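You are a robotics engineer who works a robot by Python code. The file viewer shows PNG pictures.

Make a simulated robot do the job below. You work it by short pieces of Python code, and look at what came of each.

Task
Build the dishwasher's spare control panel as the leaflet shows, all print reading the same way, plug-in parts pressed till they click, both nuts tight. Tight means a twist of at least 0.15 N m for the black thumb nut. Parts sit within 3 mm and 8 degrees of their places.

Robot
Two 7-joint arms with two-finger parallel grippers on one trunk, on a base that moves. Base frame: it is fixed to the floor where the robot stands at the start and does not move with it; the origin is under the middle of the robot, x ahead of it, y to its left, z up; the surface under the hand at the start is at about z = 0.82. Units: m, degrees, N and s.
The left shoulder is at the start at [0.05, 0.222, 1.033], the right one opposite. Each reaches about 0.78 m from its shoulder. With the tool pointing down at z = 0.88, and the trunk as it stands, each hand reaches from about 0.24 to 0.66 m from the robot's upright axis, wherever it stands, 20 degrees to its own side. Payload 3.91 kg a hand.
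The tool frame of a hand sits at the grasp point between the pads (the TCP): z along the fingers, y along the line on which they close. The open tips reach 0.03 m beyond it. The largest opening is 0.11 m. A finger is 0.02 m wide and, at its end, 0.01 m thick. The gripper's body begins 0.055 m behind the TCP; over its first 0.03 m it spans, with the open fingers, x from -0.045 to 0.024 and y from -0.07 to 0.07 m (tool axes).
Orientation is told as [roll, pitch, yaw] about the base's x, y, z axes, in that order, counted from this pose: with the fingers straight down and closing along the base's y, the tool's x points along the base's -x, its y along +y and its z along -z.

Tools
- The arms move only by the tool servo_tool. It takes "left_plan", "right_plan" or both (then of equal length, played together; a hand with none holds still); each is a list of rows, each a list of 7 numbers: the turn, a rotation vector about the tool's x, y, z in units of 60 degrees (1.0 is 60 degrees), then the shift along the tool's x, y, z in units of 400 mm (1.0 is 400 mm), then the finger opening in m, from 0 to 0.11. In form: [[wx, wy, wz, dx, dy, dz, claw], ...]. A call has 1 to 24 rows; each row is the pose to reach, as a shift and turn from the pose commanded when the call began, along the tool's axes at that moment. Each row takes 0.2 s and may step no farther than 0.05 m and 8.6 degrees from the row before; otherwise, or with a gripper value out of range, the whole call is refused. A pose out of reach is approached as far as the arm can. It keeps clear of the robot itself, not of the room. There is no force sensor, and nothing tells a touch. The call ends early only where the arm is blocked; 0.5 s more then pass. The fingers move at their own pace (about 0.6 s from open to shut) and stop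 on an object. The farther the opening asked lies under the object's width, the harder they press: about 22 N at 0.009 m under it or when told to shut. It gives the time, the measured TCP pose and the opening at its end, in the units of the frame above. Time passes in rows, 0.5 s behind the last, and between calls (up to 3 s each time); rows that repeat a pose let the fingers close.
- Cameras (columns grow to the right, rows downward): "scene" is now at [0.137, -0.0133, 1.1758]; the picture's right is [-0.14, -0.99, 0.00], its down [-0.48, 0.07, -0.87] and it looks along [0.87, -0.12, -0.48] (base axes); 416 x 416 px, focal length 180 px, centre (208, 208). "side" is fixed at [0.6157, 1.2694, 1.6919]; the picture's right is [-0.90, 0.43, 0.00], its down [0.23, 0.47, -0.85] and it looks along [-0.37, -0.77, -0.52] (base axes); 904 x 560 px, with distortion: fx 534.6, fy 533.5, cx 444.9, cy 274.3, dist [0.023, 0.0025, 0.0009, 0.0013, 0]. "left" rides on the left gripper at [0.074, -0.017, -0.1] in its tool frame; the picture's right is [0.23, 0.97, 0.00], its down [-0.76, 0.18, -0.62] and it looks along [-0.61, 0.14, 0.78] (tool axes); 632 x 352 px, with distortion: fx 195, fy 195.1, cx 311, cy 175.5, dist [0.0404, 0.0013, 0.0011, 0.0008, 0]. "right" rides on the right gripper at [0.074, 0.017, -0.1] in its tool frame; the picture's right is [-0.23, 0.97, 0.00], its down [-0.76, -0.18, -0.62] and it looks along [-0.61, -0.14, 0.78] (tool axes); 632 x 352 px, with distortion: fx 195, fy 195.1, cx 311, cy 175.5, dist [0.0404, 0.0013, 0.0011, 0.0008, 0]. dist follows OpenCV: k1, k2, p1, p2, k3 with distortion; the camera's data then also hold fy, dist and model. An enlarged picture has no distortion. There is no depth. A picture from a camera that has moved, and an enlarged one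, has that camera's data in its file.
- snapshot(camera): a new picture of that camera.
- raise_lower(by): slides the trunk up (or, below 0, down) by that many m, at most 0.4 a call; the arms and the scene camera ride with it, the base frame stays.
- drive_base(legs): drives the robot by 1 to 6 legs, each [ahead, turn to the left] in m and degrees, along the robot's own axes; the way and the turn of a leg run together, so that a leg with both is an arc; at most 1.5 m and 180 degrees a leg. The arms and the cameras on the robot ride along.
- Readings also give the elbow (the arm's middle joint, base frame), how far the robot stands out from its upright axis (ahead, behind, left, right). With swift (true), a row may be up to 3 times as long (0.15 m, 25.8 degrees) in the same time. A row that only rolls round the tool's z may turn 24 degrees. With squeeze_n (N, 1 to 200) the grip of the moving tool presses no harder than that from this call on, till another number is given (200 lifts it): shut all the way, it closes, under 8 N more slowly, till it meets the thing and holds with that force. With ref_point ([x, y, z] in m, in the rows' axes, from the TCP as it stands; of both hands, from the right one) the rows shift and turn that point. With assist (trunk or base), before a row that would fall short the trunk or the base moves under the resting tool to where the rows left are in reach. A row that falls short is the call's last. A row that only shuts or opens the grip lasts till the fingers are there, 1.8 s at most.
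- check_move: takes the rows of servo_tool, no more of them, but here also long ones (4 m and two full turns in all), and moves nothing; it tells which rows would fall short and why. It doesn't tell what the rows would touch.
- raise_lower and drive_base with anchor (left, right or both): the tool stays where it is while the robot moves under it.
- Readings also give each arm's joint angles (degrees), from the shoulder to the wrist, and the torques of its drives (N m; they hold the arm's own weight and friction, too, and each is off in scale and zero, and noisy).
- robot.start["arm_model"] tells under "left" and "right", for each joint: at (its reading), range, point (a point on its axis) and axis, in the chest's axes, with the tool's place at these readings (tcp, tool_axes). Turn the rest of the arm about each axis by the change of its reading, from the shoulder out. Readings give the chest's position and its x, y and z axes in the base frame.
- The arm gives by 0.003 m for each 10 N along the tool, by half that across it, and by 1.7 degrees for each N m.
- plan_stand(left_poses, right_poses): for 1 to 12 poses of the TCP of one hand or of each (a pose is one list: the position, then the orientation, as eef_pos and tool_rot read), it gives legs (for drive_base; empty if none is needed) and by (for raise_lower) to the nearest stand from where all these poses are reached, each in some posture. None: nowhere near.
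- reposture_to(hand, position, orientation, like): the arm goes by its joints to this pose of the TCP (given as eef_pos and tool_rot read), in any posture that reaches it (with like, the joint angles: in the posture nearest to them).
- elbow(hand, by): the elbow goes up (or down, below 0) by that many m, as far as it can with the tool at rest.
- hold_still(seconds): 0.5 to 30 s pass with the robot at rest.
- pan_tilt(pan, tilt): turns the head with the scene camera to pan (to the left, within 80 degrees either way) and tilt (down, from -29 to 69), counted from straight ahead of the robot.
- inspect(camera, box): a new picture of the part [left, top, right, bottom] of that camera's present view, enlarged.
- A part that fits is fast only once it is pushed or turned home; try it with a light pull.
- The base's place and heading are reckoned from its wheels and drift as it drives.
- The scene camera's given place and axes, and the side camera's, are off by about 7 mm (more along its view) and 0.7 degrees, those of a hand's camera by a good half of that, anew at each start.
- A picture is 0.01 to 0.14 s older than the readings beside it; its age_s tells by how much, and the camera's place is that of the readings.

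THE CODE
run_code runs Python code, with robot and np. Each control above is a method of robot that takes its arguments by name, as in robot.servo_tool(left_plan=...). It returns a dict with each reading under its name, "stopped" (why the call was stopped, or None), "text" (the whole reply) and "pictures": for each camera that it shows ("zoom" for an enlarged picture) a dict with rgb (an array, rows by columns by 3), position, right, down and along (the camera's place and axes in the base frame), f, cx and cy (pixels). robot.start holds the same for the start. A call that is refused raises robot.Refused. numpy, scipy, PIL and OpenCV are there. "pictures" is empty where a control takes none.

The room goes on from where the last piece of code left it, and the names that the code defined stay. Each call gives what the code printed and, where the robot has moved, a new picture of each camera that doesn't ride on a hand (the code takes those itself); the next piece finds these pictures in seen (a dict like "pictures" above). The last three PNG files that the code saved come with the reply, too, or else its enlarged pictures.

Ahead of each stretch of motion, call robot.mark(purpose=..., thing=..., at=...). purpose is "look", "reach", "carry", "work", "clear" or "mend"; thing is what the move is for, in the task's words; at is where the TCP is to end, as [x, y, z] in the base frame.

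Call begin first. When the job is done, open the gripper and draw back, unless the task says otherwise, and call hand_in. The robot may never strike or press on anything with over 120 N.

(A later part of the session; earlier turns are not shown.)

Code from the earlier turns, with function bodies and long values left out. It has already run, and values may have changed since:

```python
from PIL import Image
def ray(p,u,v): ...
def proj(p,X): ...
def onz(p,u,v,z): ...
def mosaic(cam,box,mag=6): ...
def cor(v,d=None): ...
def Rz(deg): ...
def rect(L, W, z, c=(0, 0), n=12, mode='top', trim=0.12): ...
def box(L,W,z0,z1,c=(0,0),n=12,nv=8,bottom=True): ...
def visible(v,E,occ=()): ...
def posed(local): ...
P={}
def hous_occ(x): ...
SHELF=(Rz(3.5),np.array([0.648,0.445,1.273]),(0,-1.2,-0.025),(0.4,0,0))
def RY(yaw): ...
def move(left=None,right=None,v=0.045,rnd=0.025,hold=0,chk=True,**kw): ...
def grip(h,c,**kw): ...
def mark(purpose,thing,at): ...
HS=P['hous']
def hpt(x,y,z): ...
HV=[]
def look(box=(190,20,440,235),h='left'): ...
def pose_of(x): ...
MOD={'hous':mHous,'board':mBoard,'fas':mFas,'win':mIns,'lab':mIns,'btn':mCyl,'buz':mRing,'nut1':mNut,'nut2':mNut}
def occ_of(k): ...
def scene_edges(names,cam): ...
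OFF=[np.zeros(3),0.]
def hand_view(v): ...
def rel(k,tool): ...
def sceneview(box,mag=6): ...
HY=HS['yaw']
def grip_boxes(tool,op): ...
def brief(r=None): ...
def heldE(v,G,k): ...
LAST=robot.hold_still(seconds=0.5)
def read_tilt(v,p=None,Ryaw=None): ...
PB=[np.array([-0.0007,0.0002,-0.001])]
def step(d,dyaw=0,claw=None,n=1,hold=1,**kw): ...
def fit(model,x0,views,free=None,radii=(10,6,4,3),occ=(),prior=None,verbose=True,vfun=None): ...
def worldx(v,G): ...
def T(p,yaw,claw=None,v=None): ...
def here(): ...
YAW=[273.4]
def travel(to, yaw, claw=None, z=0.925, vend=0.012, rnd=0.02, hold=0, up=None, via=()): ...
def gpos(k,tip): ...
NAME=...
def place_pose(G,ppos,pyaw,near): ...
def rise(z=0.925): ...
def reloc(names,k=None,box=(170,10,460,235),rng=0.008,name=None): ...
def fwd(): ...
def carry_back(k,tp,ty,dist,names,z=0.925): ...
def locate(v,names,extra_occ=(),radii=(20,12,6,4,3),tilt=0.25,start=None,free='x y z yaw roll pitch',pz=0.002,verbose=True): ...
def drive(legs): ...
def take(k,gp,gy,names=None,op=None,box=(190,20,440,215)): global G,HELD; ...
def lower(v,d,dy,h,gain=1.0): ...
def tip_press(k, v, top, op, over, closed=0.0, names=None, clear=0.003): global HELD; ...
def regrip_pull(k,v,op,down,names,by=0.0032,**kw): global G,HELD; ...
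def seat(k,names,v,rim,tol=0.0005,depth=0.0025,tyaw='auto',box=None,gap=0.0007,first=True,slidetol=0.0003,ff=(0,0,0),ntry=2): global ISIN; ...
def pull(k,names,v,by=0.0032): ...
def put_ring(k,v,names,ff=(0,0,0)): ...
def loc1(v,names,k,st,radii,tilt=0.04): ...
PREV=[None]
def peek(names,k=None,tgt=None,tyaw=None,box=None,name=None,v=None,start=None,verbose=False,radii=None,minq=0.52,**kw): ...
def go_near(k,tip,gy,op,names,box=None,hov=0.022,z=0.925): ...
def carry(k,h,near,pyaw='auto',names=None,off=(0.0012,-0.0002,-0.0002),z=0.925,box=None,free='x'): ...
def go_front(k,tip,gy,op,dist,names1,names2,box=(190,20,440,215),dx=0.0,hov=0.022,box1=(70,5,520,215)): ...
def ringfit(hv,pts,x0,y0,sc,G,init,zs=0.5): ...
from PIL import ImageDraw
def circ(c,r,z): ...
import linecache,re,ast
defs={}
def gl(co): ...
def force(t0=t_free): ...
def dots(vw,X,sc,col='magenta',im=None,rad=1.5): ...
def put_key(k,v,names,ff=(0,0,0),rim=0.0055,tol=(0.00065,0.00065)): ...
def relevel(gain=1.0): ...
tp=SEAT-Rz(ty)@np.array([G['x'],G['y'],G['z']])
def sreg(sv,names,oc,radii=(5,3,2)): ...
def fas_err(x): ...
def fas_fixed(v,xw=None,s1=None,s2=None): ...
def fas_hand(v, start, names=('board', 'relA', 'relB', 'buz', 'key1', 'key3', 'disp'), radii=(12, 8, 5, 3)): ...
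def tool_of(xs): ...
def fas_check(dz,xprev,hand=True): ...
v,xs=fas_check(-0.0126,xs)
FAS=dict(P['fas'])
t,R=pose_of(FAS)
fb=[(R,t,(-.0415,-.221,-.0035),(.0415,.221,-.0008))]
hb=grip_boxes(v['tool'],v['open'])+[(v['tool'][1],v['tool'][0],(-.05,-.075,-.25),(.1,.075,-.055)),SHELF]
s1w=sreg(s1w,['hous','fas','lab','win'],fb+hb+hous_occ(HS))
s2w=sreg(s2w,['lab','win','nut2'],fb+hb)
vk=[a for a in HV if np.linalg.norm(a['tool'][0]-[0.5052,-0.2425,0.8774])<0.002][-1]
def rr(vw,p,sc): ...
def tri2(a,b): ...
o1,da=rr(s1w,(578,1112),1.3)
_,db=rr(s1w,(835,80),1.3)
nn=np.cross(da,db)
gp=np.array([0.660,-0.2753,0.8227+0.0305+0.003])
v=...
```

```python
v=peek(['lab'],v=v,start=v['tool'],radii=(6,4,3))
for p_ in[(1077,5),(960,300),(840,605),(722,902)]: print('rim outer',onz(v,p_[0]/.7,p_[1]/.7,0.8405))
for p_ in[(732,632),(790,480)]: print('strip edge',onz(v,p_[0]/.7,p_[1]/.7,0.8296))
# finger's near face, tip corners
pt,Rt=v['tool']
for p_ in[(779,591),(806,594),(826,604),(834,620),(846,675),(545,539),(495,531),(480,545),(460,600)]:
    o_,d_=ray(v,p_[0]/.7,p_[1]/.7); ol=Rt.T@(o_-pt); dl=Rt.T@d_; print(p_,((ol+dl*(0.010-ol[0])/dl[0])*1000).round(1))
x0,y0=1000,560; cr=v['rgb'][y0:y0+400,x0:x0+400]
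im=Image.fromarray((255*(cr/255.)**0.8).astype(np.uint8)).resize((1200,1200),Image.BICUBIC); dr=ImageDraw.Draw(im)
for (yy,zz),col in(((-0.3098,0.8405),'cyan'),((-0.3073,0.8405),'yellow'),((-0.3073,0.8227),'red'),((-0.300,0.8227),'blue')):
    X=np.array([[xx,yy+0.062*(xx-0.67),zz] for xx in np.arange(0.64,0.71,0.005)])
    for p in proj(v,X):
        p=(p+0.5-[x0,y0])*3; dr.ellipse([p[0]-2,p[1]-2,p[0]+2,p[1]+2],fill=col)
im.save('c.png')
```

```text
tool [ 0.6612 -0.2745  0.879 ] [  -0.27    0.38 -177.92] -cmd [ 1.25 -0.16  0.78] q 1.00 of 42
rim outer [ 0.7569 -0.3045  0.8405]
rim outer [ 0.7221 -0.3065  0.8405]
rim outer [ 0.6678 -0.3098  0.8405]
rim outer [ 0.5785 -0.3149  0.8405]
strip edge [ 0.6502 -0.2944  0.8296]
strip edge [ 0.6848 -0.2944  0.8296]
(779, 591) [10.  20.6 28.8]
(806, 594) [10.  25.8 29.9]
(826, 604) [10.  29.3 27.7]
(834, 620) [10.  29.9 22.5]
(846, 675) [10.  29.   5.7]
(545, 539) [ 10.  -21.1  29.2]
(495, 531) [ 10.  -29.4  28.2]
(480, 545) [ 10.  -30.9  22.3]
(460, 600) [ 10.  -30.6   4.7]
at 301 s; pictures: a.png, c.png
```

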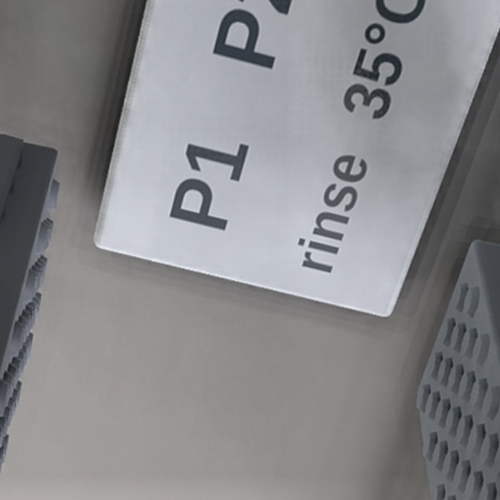

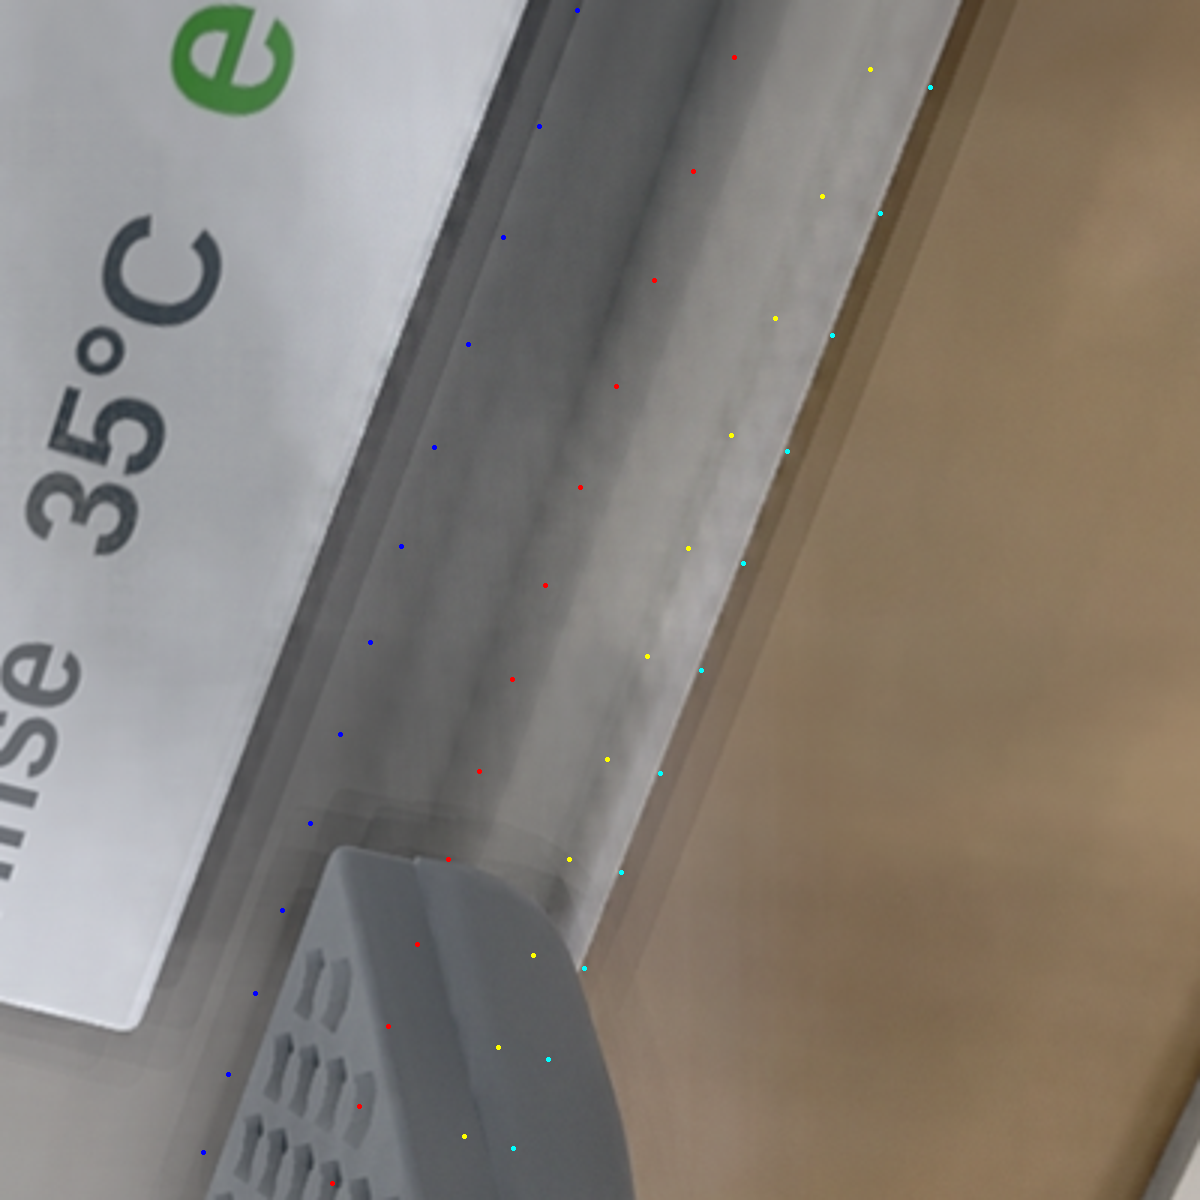

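```python
mark('reach',NAME['lab'],gp); G=dict(x=0,y=0,z=0,yaw=0)
d=v['tool'][0]-np.array([0.660,-0.2757,gp[2]]); print(d)
lower(v,d,0,0.0002); brief()
w=look((150,0,500,235)); pm=v['tool'][0]+((w['meas'][0]+w['camtool'][0])-(v['meas'][0]+v['camtool'][0]))/2; print(pm)
w=peek(['lab'],v=w,start=read_tilt(w,pm),radii=(10,6,4,3),name='a.png')
```

```text
[0.0012 0.0012 0.0228]
err [-0.6 -1.3  0. ] rot [ 0.31 -0.29  0.36] w 0.0405 tau [6.29, 2.87, 4.18, 1.8, -0.22, -0.11, 0.1] q7 90.8 elb z 1.0529 t 302.5
[ 0.6579 -0.276   0.8553]
  tool [ 0.6594 -0.2758  0.856 ] [  -0.28    0.37 -177.93] -cmd [ 0.66 -0.24  0.39] q 1.00 of 40
at 303 s; pictures: scene, side, a.png
```

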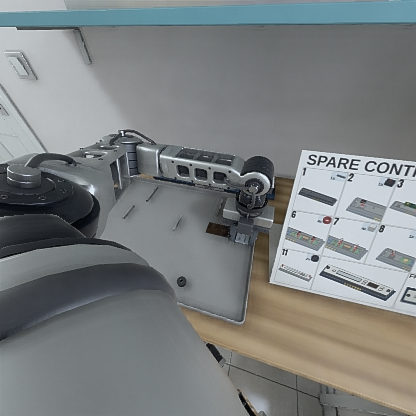

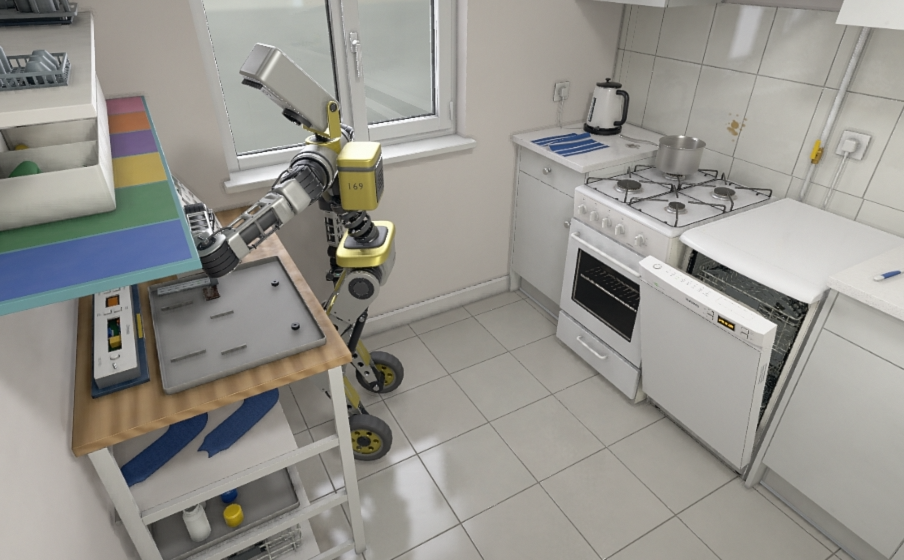

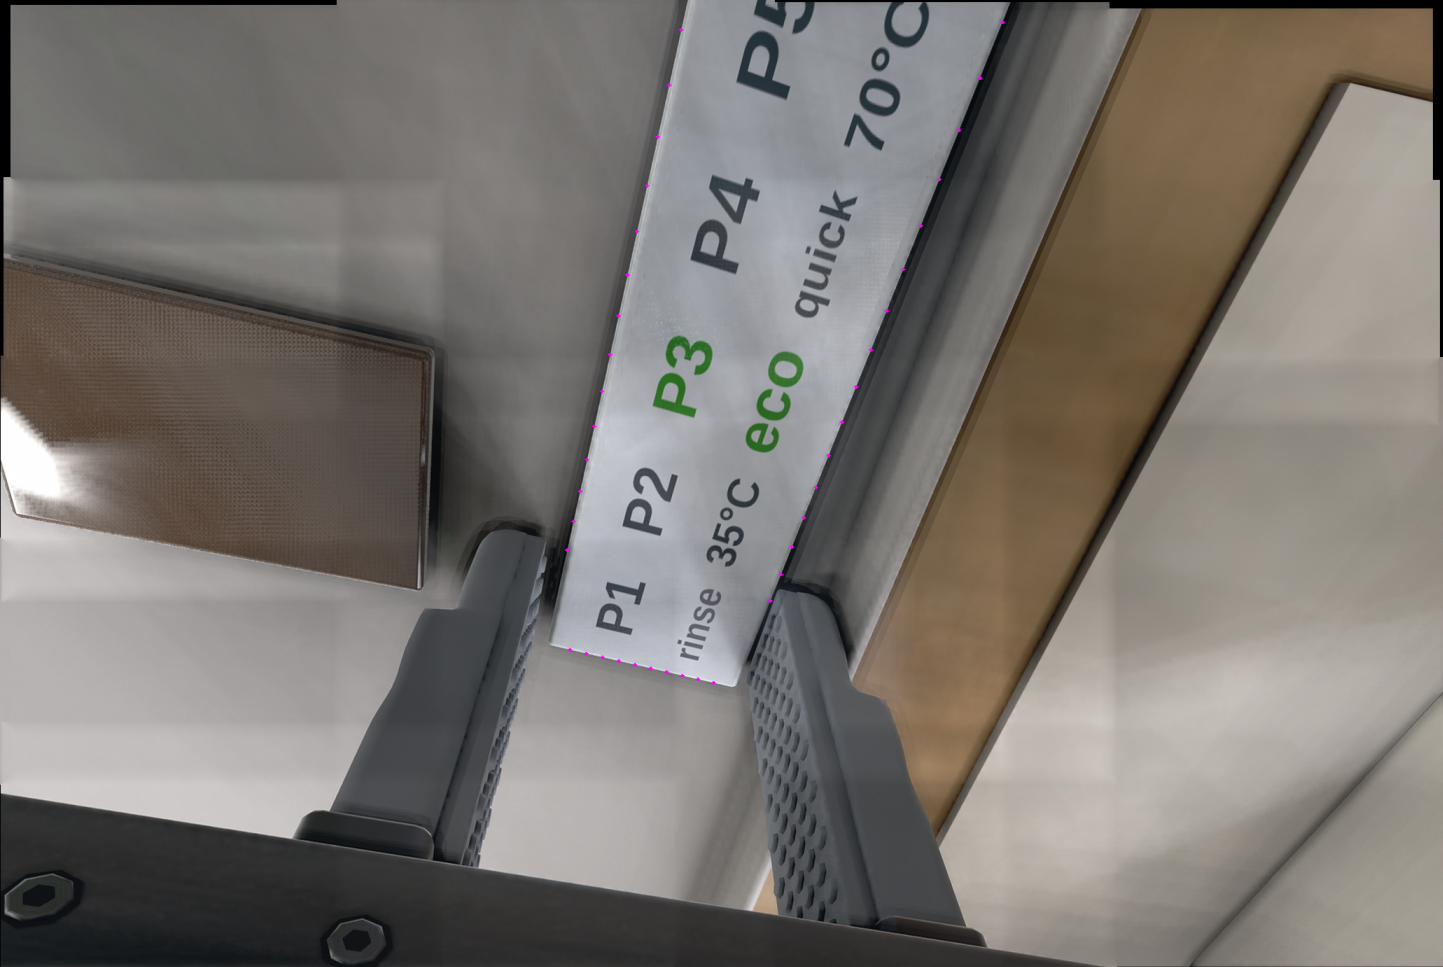

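```python
grip('left',0.0); brief(); HELD={'lab'}
G=rel('lab',w['tool']); G['y']=0.; G['yaw']=-90.0; G['x']=-0.0712; G.update(roll=0.,pitch=0.); print(G)
def ins_fit(w,k,g,free='x y z yaw roll pitch',pz=0.0004):
    return fit(MOD[k],g,[hand_view(w)],free=free,radii=(10,6,4,3),occ=grip_boxes((np.zeros(3),RY(0)),w['open']),prior={'z':pz,'pitch':0.3} if 'pitch' in free else {'z':pz} if 'z' in free.split() else None)
w=look((190,0,440,215)); G=ins_fit(w,'lab',G,'x y z yaw')
assert 0.033<LAST['left_grip_width']<0.038
SEAT=hpt(0,FAS['ly'],0.0037-0.0042); mark('carry',NAME['lab'],SEAT+[0,0.07,0.034])
OFF[:]=[np.zeros(3),0.]; p_,_=here(); move(left=[T(p_+[0,0.0005,0.008],YAW[0],None,0.004),T(p_+[0,0.002,0.028],YAW[0])],v=0.012); brief()
w=look((190,0,440,215)); g=ins_fit(w,'lab',G); dots(w,heldE(w,g,'lab')[:,:3],0.7).save('a.png')
```

```text
err [-0.7 -1.4 -0.3] rot [ 0.31 -0.29  0.36] w 0.035 tau [6.6, 3.57, 4.41, 1.86, -0.09, 0.02, 0.03] q7 90.8 elb z 1.0529 t 303.1
{'x': -0.0712, 'y': 0.0, 'z': np.float64(-0.03375665475459865), 'yaw': -90.0, 'L': 0.1617, 'W': 0.0362, 'H': 0.0069, 'T': 0.0027, 'roll': 0.0, 'pitch': 0.0}
x=-70.35(0.10) y=0.77(0.03) z=-33.35(0.13) yaw=-90.60(0.05) | n 38 / 38 inl 1.00 med 0.18
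err [-0.1 -0.3 -0.3] rot [ 0.31 -0.19  0.36] w 0.035 tau [6.9, 3.75, 4.7, 1.48, -0.04, 0.12, -0.03] q7 91.2 elb z 1.0614 t 304.5
x=-70.61(0.25) y=0.78(0.04) z=-33.46(0.16) yaw=-90.63(0.07) roll=0.42(0.34) pitch=0.06(0.26) | n 38 / 38 inl 1.00 med 0.04
at 304 s; pictures: scene, side, a.png
```

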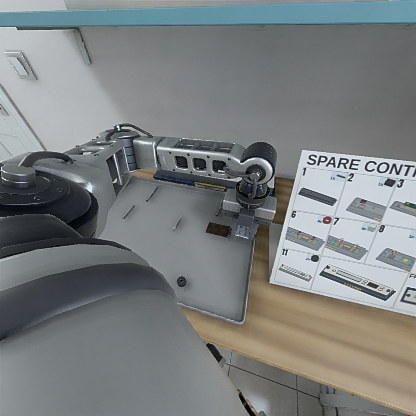

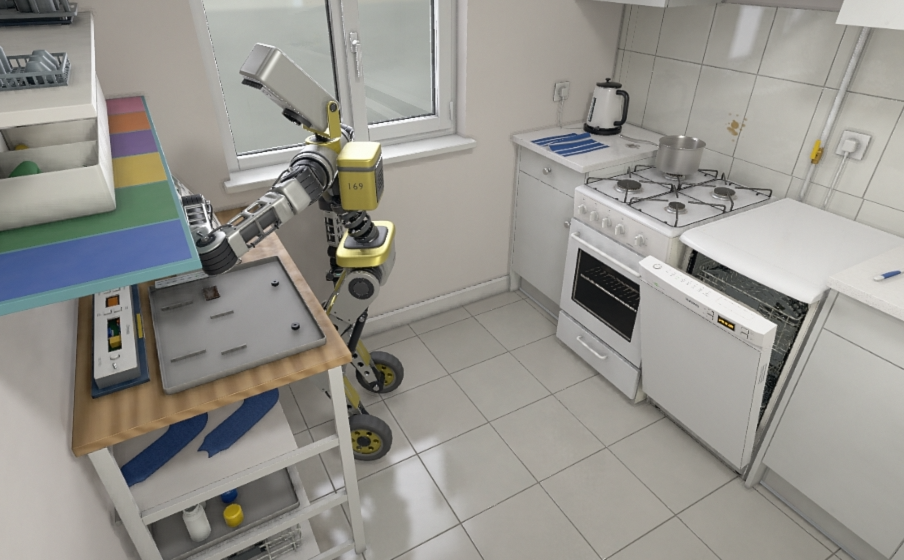

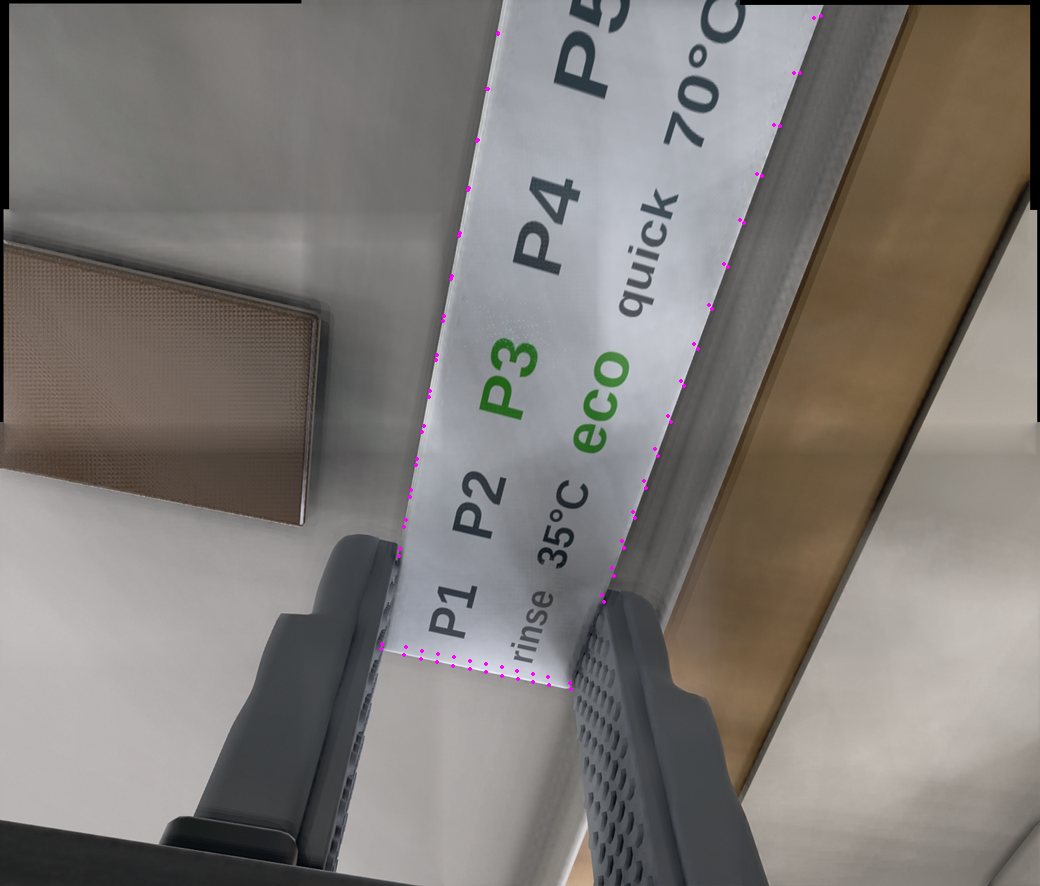

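```python
G=dict(g); tp,ty=place_pose(G,SEAT+[0,0,0.012],HY,94); print(tp,ty)
OFF[:]=[np.array([0.0008,0,0.0]),0.]; mark('carry',NAME['lab'],tp)
travel(tp,ty,vend=0.010,hold=1,z=0.925); brief(); PREV[0]=None
BOXL=(170,0,460,235)
v=look(BOXL); G=ins_fit(v,'lab',G)
v,d,dy=peek(['fas','btn'],'lab',SEAT,HY,v=v,name='b.png')
```

```text
[0.9    0.0214 0.9077] 94.03487211627477
err [-1.5  1.7  0.3] rot [ 0.03 -0.4   0.52] w 0.035 tau [6.82, 6.36, 4.05, 1.21, 0.07, -0.15, 0.09] q7 -74.3 elb z 1.1016 t 307.7
x=-70.62(0.26) y=0.74(0.04) z=-33.54(0.17) yaw=-90.59(0.07) roll=0.43(0.36) pitch=0.07(0.27) | n 37 / 38 inl 1.00 med 0.04
  tool [0.9004 0.0217 0.9075] [-0.46  0.03 94.32] -cmd [-0.35  0.36 -0.21] q 0.70 of 109
part minus seat (housing axes, mm) [ 1.15  0.31 11.75] yaw 0.33
at 308 s; pictures: scene, side, b.png
```

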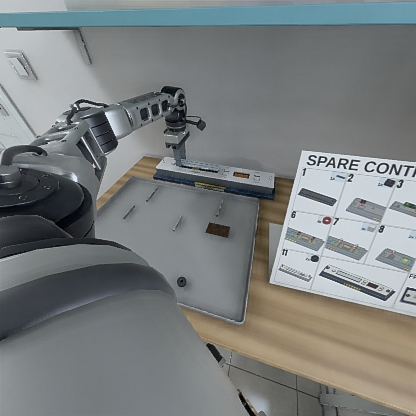

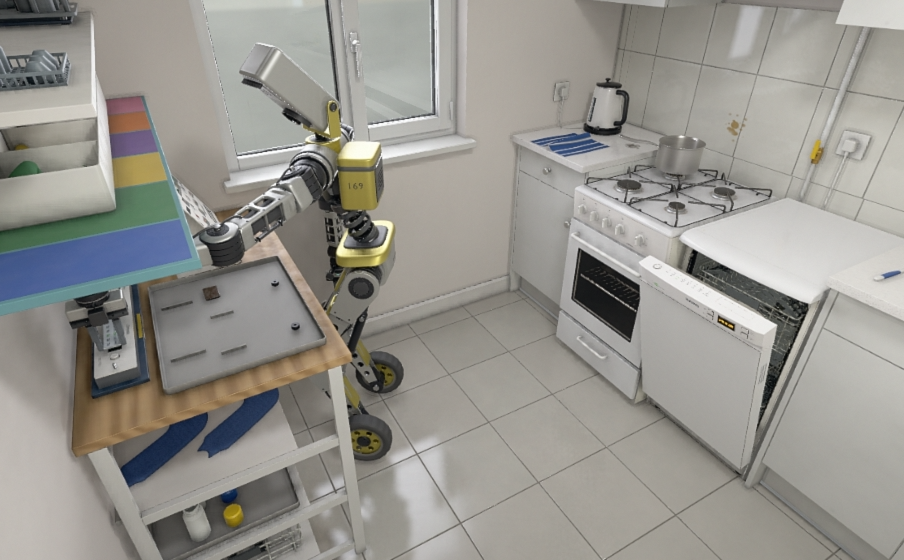

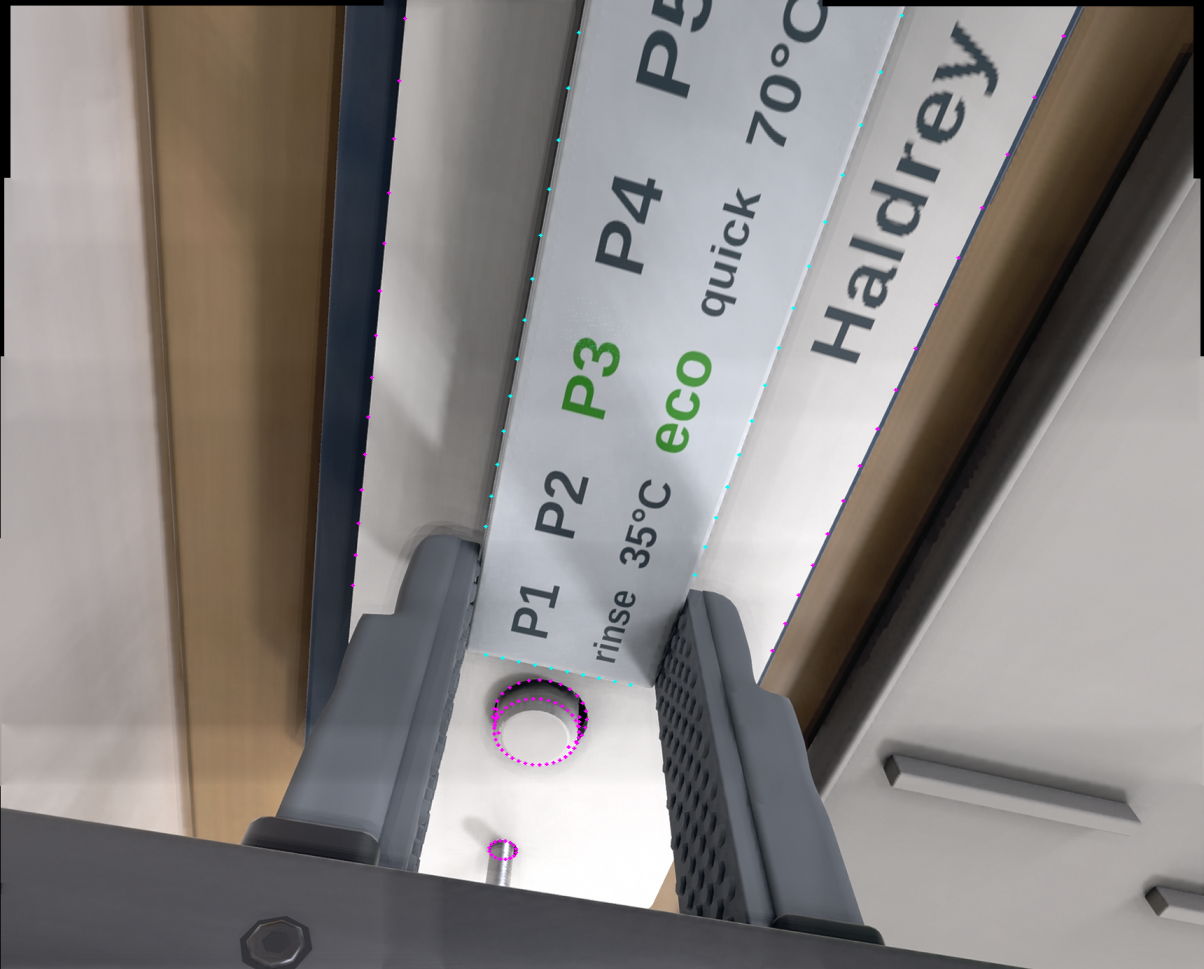

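```python
def ins_err(x,k):
    t,R=pose_of(x); h=P[k]['L']/2-0.003; o=[Rz(-HY)@(t+R@np.array([0,s*h,0])-SEAT-Rz(HY)@np.array([0,s*h,0]))*1000 for s in(1,-1)]
    print('   left end',o[0].round(2),'right end',o[1].round(2),'yaw',round((x['yaw']-HY+90)%180-90,3),'roll',round(x.get('roll',0),2),'pitch',round(x.get('pitch',0),2)); return o
def ins_fixed(v,k,xw=None,held=True,sbox=[145,135,290,205]):
    xw=xw or worldx(v,G); s1=sceneview(sbox); s2=cor(mosaic('side',[75,275,165,400]))
    t,R=pose_of(xw); a,b=xw['W']/2+0.001,xw['L']/2+0.001; fb=[(R,t,(-a,-b,0),(a,b,xw['H']+0.0008))]
    hb=grip_boxes(v['tool'],v['open'])+[(v['tool'][1],v['tool'][0],(-.05,-.075,-.25),(.1,.075,-.055)),SHELF]
    st=[b for j in P if j not in HELD and j!=k for b in occ_of(j)]
    s1=sreg(s1,['hous','fas'],st+fb+hb); s2=sreg(s2,['hous','fas'],st+fb+hb)
    xs=fit(MOD[k],xw,[s1,s2],free='x y z yaw roll pitch',radii=(5,3,2),occ=hb,prior={'pitch':0.5})
    print('fixed cameras'); ins_err(xs,k)
    c=proj(s1,np.array([SEAT]))[0]; im=dots(s1,MOD[k](xs,s1['position'])[:,:3],3,'magenta',rad=0.7); im.crop((int(c[0]*3-550),int(c[1]*3-300),int(c[0]*3+550),int(c[1]*3+250))).save('b.png')
    c=proj(s2,np.array([SEAT]))[0]; im=dots(s2,MOD[k](xs,s2['position'])[:,:3],2.5,'magenta',rad=0.7); im.crop((int(c[0]*2.5-350),int(c[1]*2.5-450),int(c[0]*2.5+350),int(c[1]*2.5+450))).save('c.png')
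    return xs
print('hand'); ins_err(worldx(v,G),'lab'); xs=ins_fixed(v,'lab')
```

```text
hand
   left end [ 0.69  0.31 12.29] right end [ 1.6   0.32 11.2 ] yaw 0.332 roll 0.4 pitch -0.39
x=1.82(0.65) y=-0.80(1.01) z=1.05(0.84) yaw=0.01(0.07) roll=0.04(0.05) pitch=0.15(0.08) | n 445 / 485 inl 0.96 med 0.33
x=0.85(1.29) y=-0.59(1.21) z=0.18(1.34) yaw=-0.02(0.03) roll=0.02(0.05) pitch=0.02(0.09) | n 162 / 189 inl 0.98 med 0.17
x=905.05(0.18) y=-49.98(0.30) z=874.32(0.20) yaw=3.41(0.34) roll=-0.62(0.25) pitch=-0.70(0.33) | n 115 / 126 inl 0.77 med 0.55
fixed cameras
   left end [ 0.85 -0.91 11.18] right end [ 0.85 -0.9  12.88] yaw 0.006 roll -0.62 pitch -0.7
at 308 s; pictures: b.png, c.png
```

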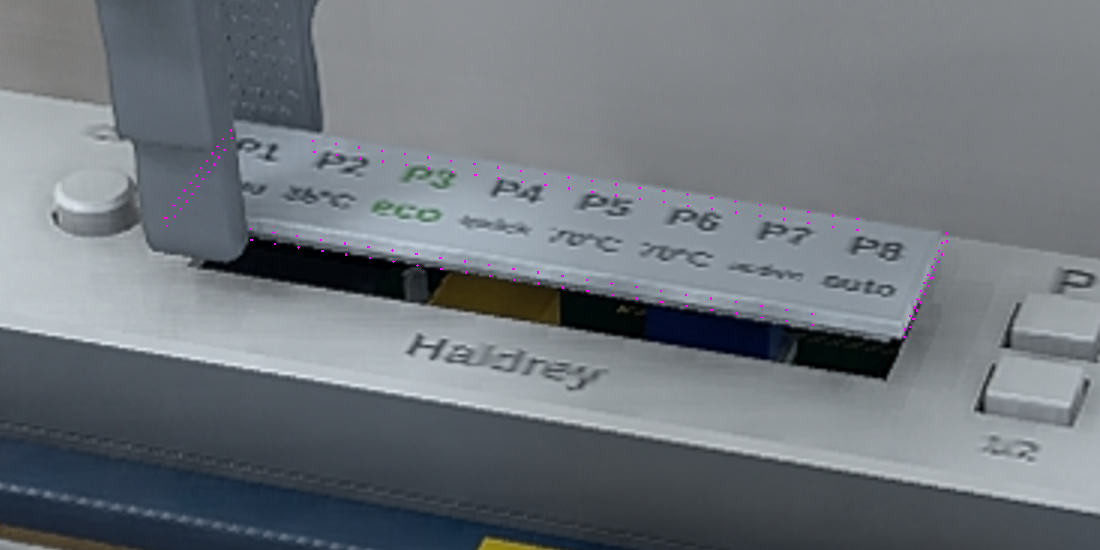

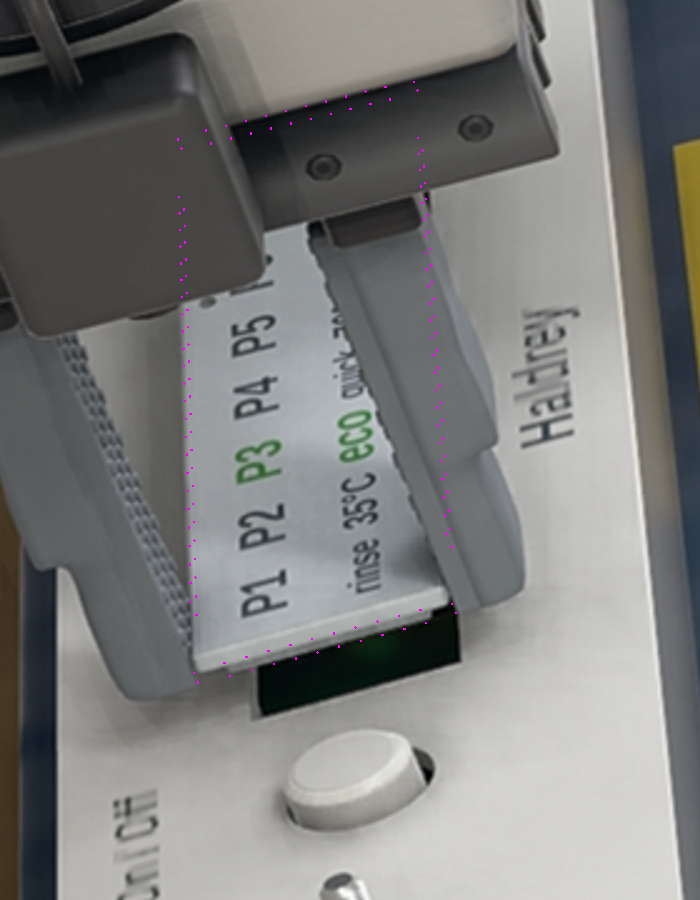

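```python
xw=worldx(v,G); hb=grip_boxes(v['tool'],v['open'])+[(v['tool'][1],v['tool'][0],(-.05,-.075,-.25),(.1,.075,-.055)),SHELF]
t,R=pose_of(xw); fb=[(R,t,(-.019,-.082,0),(.019,.082,.008))]; st=[b for j in P if j not in HELD for b in occ_of(j)]
s2=sreg(cor(mosaic('side',[75,275,165,400])),['hous','fas'],st+fb+hb); s1=sreg(sceneview([145,135,290,205]),['hous','fas'],st+fb+hb)
def loop(x,W,L,z,n=40):
    t,R=pose_of(x); C=np.array([[-W/2,-L/2,z],[W/2,-L/2,z],[W/2,L/2,z],[-W/2,L/2,z],[-W/2,-L/2,z]])
    return np.vstack([np.linspace(C[i],C[i+1],n if i%2 else n//4) for i in range(4)])@R.T+t
slot=dict(x=SEAT[0],y=SEAT[1],z=FAS['z'],yaw=HY)
for vw,nm,sc,bx in((s2,'c.png',5,(-350,-200,350,700)),(s1,'b.png',4,(-700,-350,700,300))):
    im=dots(vw,loop(xw,.0362,.1617,.0069),sc,'magenta',rad=1); dots(vw,loop(xw,.0362,.1617,.0039),sc,'cyan',im,rad=1); dots(vw,loop(xw,.0286,.1545,0),sc,'yellow',im,rad=1); dots(vw,loop(slot,.0297,.1555,0),sc,'red',im,rad=1)
    c=(proj(vw,np.array([SEAT]))[0]*sc).astype(int); im.crop((c[0]+bx[0],c[1]+bx[1],c[0]+bx[2],c[1]+bx[3])).save(nm)
```

```text
x=0.81(1.29) y=-0.56(1.21) z=0.18(1.34) yaw=-0.02(0.03) roll=0.02(0.05) pitch=0.01(0.09) | n 162 / 189 inl 0.99 med 0.17
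x=1.80(0.65) y=-0.75(1.01) z=1.06(0.84) yaw=0.00(0.07) roll=0.03(0.05) pitch=0.15(0.08) | n 443 / 485 inl 0.95 med 0.32
at 308 s; pictures: c.png, b.png
```

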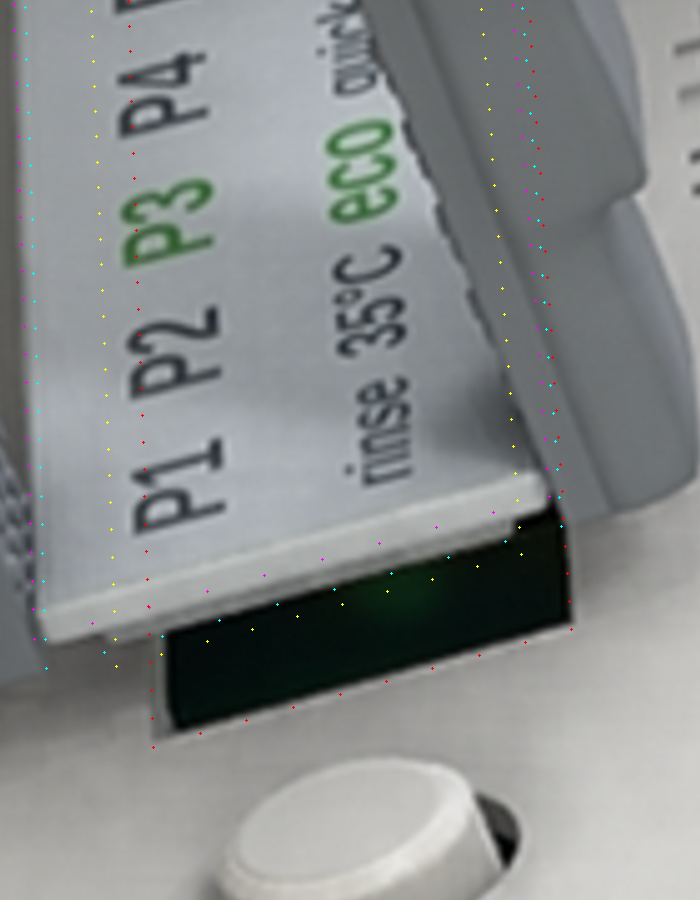

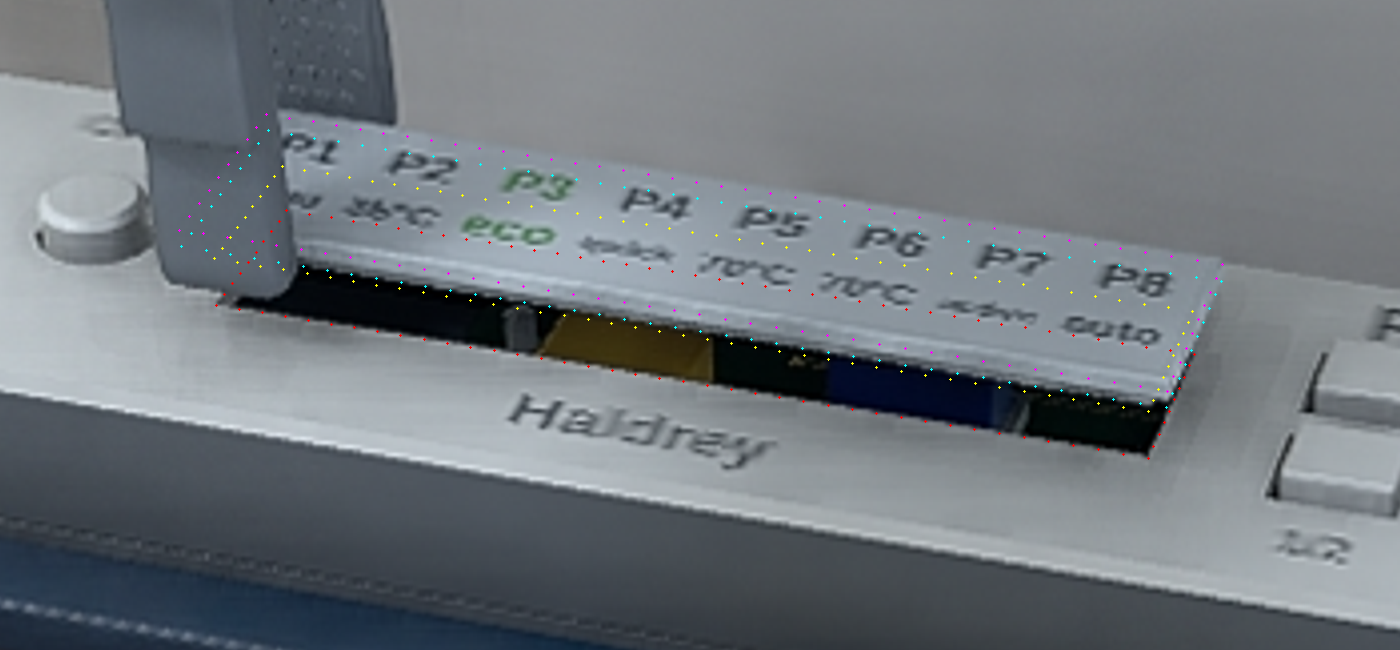

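```python
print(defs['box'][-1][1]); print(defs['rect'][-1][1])
def insL(x,c): 
    E=box(x['W'],x['L'],x['H']-x['T'],x['H'],n=(10,24),nv=2); Pl=rect(x['W']-0.0074,x['L']-0.0074,0,n=(10,24),mode='bot'); return np.vstack([E,Pl])
mIns2=posed(insL)
def self_occ(x): t,R=pose_of(x); return [(R,t,(-x['W']/2+3e-4,-x['L']/2+3e-4,x['H']-x['T']+3e-4),(x['W']/2-3e-4,x['L']/2-3e-4,x['H']-3e-4))]
res_=[]
for dz,ds in((0,0),(0.001,-0.001),(0.0015,-0.0015),(0.002,0)):
    x0=dict(xw,z=xw['z']+dz,y=xw['y']+ds,T=0.003,H=0.0069)
    x=fit(mIns2,x0,[s1,s2],free='x y z yaw roll pitch',radii=(3,2,2),occ=lambda x:hb+self_occ(x),prior={'pitch':0.3}); ins_err(x,'lab'); res_.append(x)
x=res_[1]
for vw,nm,sc,bx in((s2,'c.png',5,(-350,-200,350,700)),(s1,'b.png',4,(-700,-350,700,300))):
    E=mIns2(x,vw['position']); im=dots(vw,E[visible(vw,E,hb+self_occ(x)),:3],sc,'red',rad=1.3)
    c=(proj(vw,np.array([SEAT]))[0]*sc).astype(int); im.crop((c[0]+bx[0],c[1]+bx[1],c[0]+bx[2],c[1]+bx[3])).save(nm)
```

```text
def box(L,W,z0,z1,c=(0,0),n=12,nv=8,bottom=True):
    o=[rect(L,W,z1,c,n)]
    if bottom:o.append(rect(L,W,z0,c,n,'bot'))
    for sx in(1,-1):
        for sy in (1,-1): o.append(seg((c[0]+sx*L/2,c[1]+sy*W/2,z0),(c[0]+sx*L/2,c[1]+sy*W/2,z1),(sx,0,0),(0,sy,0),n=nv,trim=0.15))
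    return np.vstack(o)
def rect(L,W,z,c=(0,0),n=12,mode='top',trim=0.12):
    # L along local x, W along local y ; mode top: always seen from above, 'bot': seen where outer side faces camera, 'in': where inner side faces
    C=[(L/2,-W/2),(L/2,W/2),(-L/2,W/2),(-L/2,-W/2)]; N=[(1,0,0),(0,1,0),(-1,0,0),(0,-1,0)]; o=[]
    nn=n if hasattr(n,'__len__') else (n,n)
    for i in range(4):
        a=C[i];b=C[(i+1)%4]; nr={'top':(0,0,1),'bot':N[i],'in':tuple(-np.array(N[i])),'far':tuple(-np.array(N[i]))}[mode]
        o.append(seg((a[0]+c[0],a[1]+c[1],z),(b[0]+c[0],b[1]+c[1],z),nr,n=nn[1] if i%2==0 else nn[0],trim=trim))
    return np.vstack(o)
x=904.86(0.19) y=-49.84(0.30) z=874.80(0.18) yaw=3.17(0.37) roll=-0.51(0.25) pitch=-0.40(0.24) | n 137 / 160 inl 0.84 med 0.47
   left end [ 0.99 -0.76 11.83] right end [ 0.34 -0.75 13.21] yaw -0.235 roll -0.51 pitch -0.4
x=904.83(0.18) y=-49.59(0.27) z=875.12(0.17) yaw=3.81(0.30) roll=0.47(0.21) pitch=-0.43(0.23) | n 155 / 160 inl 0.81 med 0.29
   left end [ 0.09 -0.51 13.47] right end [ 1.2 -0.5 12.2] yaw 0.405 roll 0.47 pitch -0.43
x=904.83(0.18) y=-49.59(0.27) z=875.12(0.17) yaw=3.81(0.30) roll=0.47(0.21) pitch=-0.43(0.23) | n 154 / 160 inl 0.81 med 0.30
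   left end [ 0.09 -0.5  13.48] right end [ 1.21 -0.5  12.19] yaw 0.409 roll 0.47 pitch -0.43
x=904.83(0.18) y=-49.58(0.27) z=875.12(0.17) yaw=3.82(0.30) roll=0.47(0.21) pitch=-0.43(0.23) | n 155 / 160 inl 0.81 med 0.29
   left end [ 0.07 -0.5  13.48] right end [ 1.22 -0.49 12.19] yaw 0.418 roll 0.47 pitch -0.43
at 308 s; pictures: c.png, b.png
```

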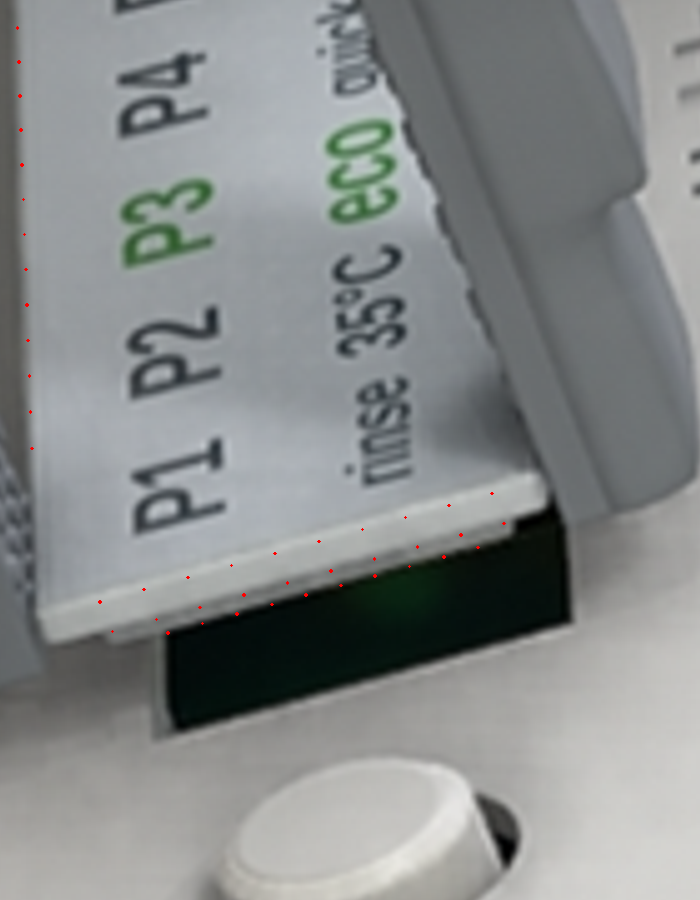

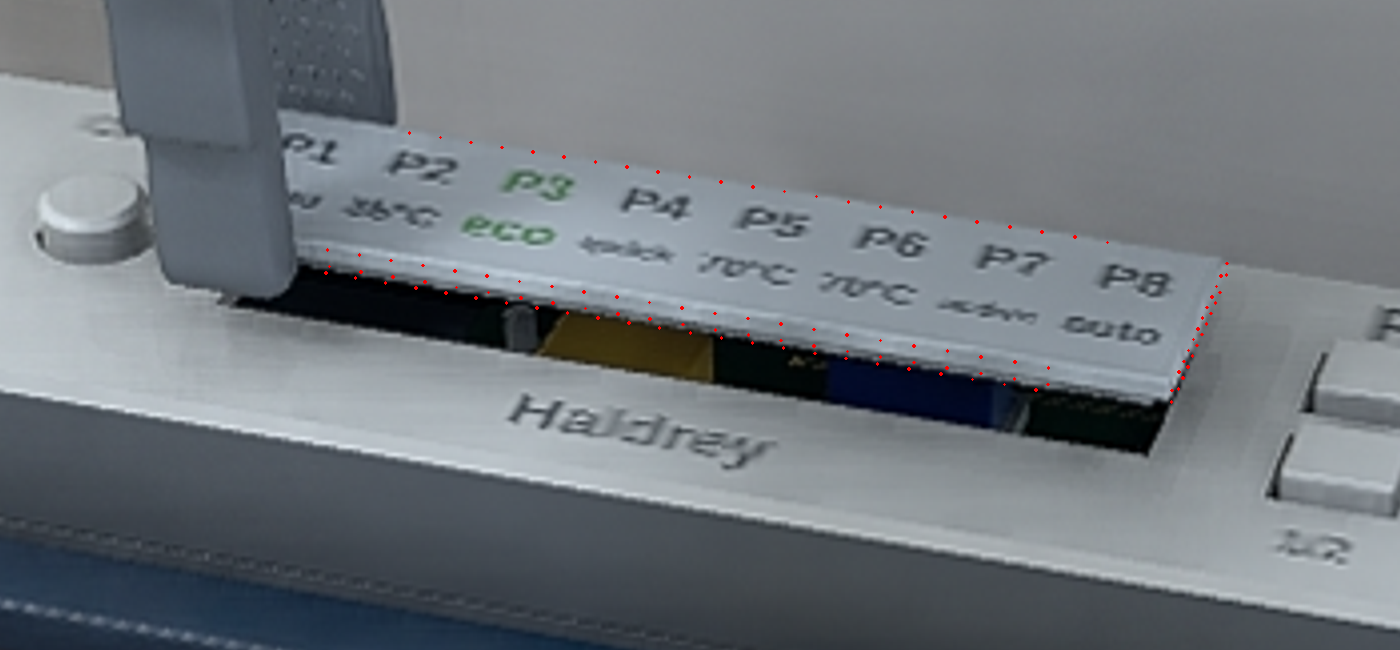

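```python
def ins_both(k,names,xprev,dz,dyaw=0,sbox=[145,135,290,205]):
    w=look(BOXL); g=ins_fit(w,k,G); w=peek(names,k,v=w); xh=worldx(w,G); print('hand'); ins_err(xh,k)
    hb=grip_boxes(w['tool'],w['open'])+[(w['tool'][1],w['tool'][0],(-.05,-.075,-.25),(.1,.075,-.055)),SHELF]
    t,R=pose_of(xh); a,b=xh['W']/2+0.001,xh['L']/2+0.001; fb=[(R,t,(-a,-b,0),(a,b,xh['H']+.001))]; st=[b_ for j in P if j not in HELD and j!=k for b_ in occ_of(j)]
    s2=sreg(cor(mosaic('side',[75,275,165,400])),['hous','fas'],st+fb+hb); s1=sreg(sceneview(sbox),['hous','fas'],st+fb+hb)
    x0=dict(xh,z=xh['z']+xprev[2],y=xh['y']+xprev[1],x=xh['x']+xprev[0],T=0.003)
    x=fit(mIns2,x0,[s1,s2],free='x y z yaw roll pitch',radii=(3,2,2),occ=lambda x:hb+self_occ(x)+st,prior={'pitch':0.2,'roll':0.2,'yaw':0.3}); print('fixed'); ins_err(x,k)
    for vw,nm,sc,bx in((s2,'c.png',4,(-300,-450,300,560)),(s1,'b.png',4,(-700,-350,700,300))):
        E=mIns2(x,vw['position']); im=dots(vw,E[visible(vw,E,hb+self_occ(x)+st),:3],sc,'red',rad=1)
        c=(proj(vw,np.array([SEAT]))[0]*sc).astype(int); im.crop((c[0]+bx[0],c[1]+bx[1],c[0]+bx[2],c[1]+bx[3])).save(nm)
    return w,xh,x
d=Rz(HY)@np.array([0.0008,-0.0005,0.0127])
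lower(v,d,0.38,0.0057); brief()
v,xh,xs=ins_both('lab',['fas','btn'],(-0.0005,-0.0008,0.0011),0)
```

```text
err [-2.2 -0.5  1.3] rot [0.  0.  0.3] w 0.035 tau [6.86, 5.47, 3.86, 0.98, 0.02, -0.09, 0.07] q7 -75.1 elb z 1.1002 t 308.8
x=-70.66(0.25) y=0.74(0.04) z=-33.58(0.16) yaw=-90.60(0.07) roll=0.51(0.34) pitch=0.15(0.26) | n 38 / 38 inl 1.00 med 0.05
  tool [0.8994 0.021  0.9011] [-0.05  0.01 93.86] -cmd [-0.96 -0.8   0.31] q 0.75 of 93
hand
   left end [-0.49 -0.3   5.82] right end [-0.86 -0.3   4.68] yaw -0.134 roll 0.42 pitch 0.02
x=0.87(1.31) y=-0.36(1.25) z=-0.03(1.35) yaw=-0.02(0.03) roll=0.00(0.05) pitch=0.02(0.10) | n 147 / 173 inl 0.98 med 0.16
x=1.70(0.63) y=-0.51(1.02) z=1.19(0.81) yaw=-0.02(0.07) roll=0.03(0.05) pitch=0.15(0.07) | n 422 / 474 inl 0.96 med 0.31
x=903.13(0.14) y=-49.69(0.20) z=868.77(0.13) yaw=3.30(0.17) roll=0.42(0.13) pitch=0.06(0.18) | n 154 / 162 inl 0.87 med 0.35
fixed
   left end [-0.92 -0.51  7.06] right end [-1.19 -0.5   5.92] yaw -0.098 roll 0.42 pitch 0.06
at 309 s; pictures: scene, side, a.png, c.png, b.png
```

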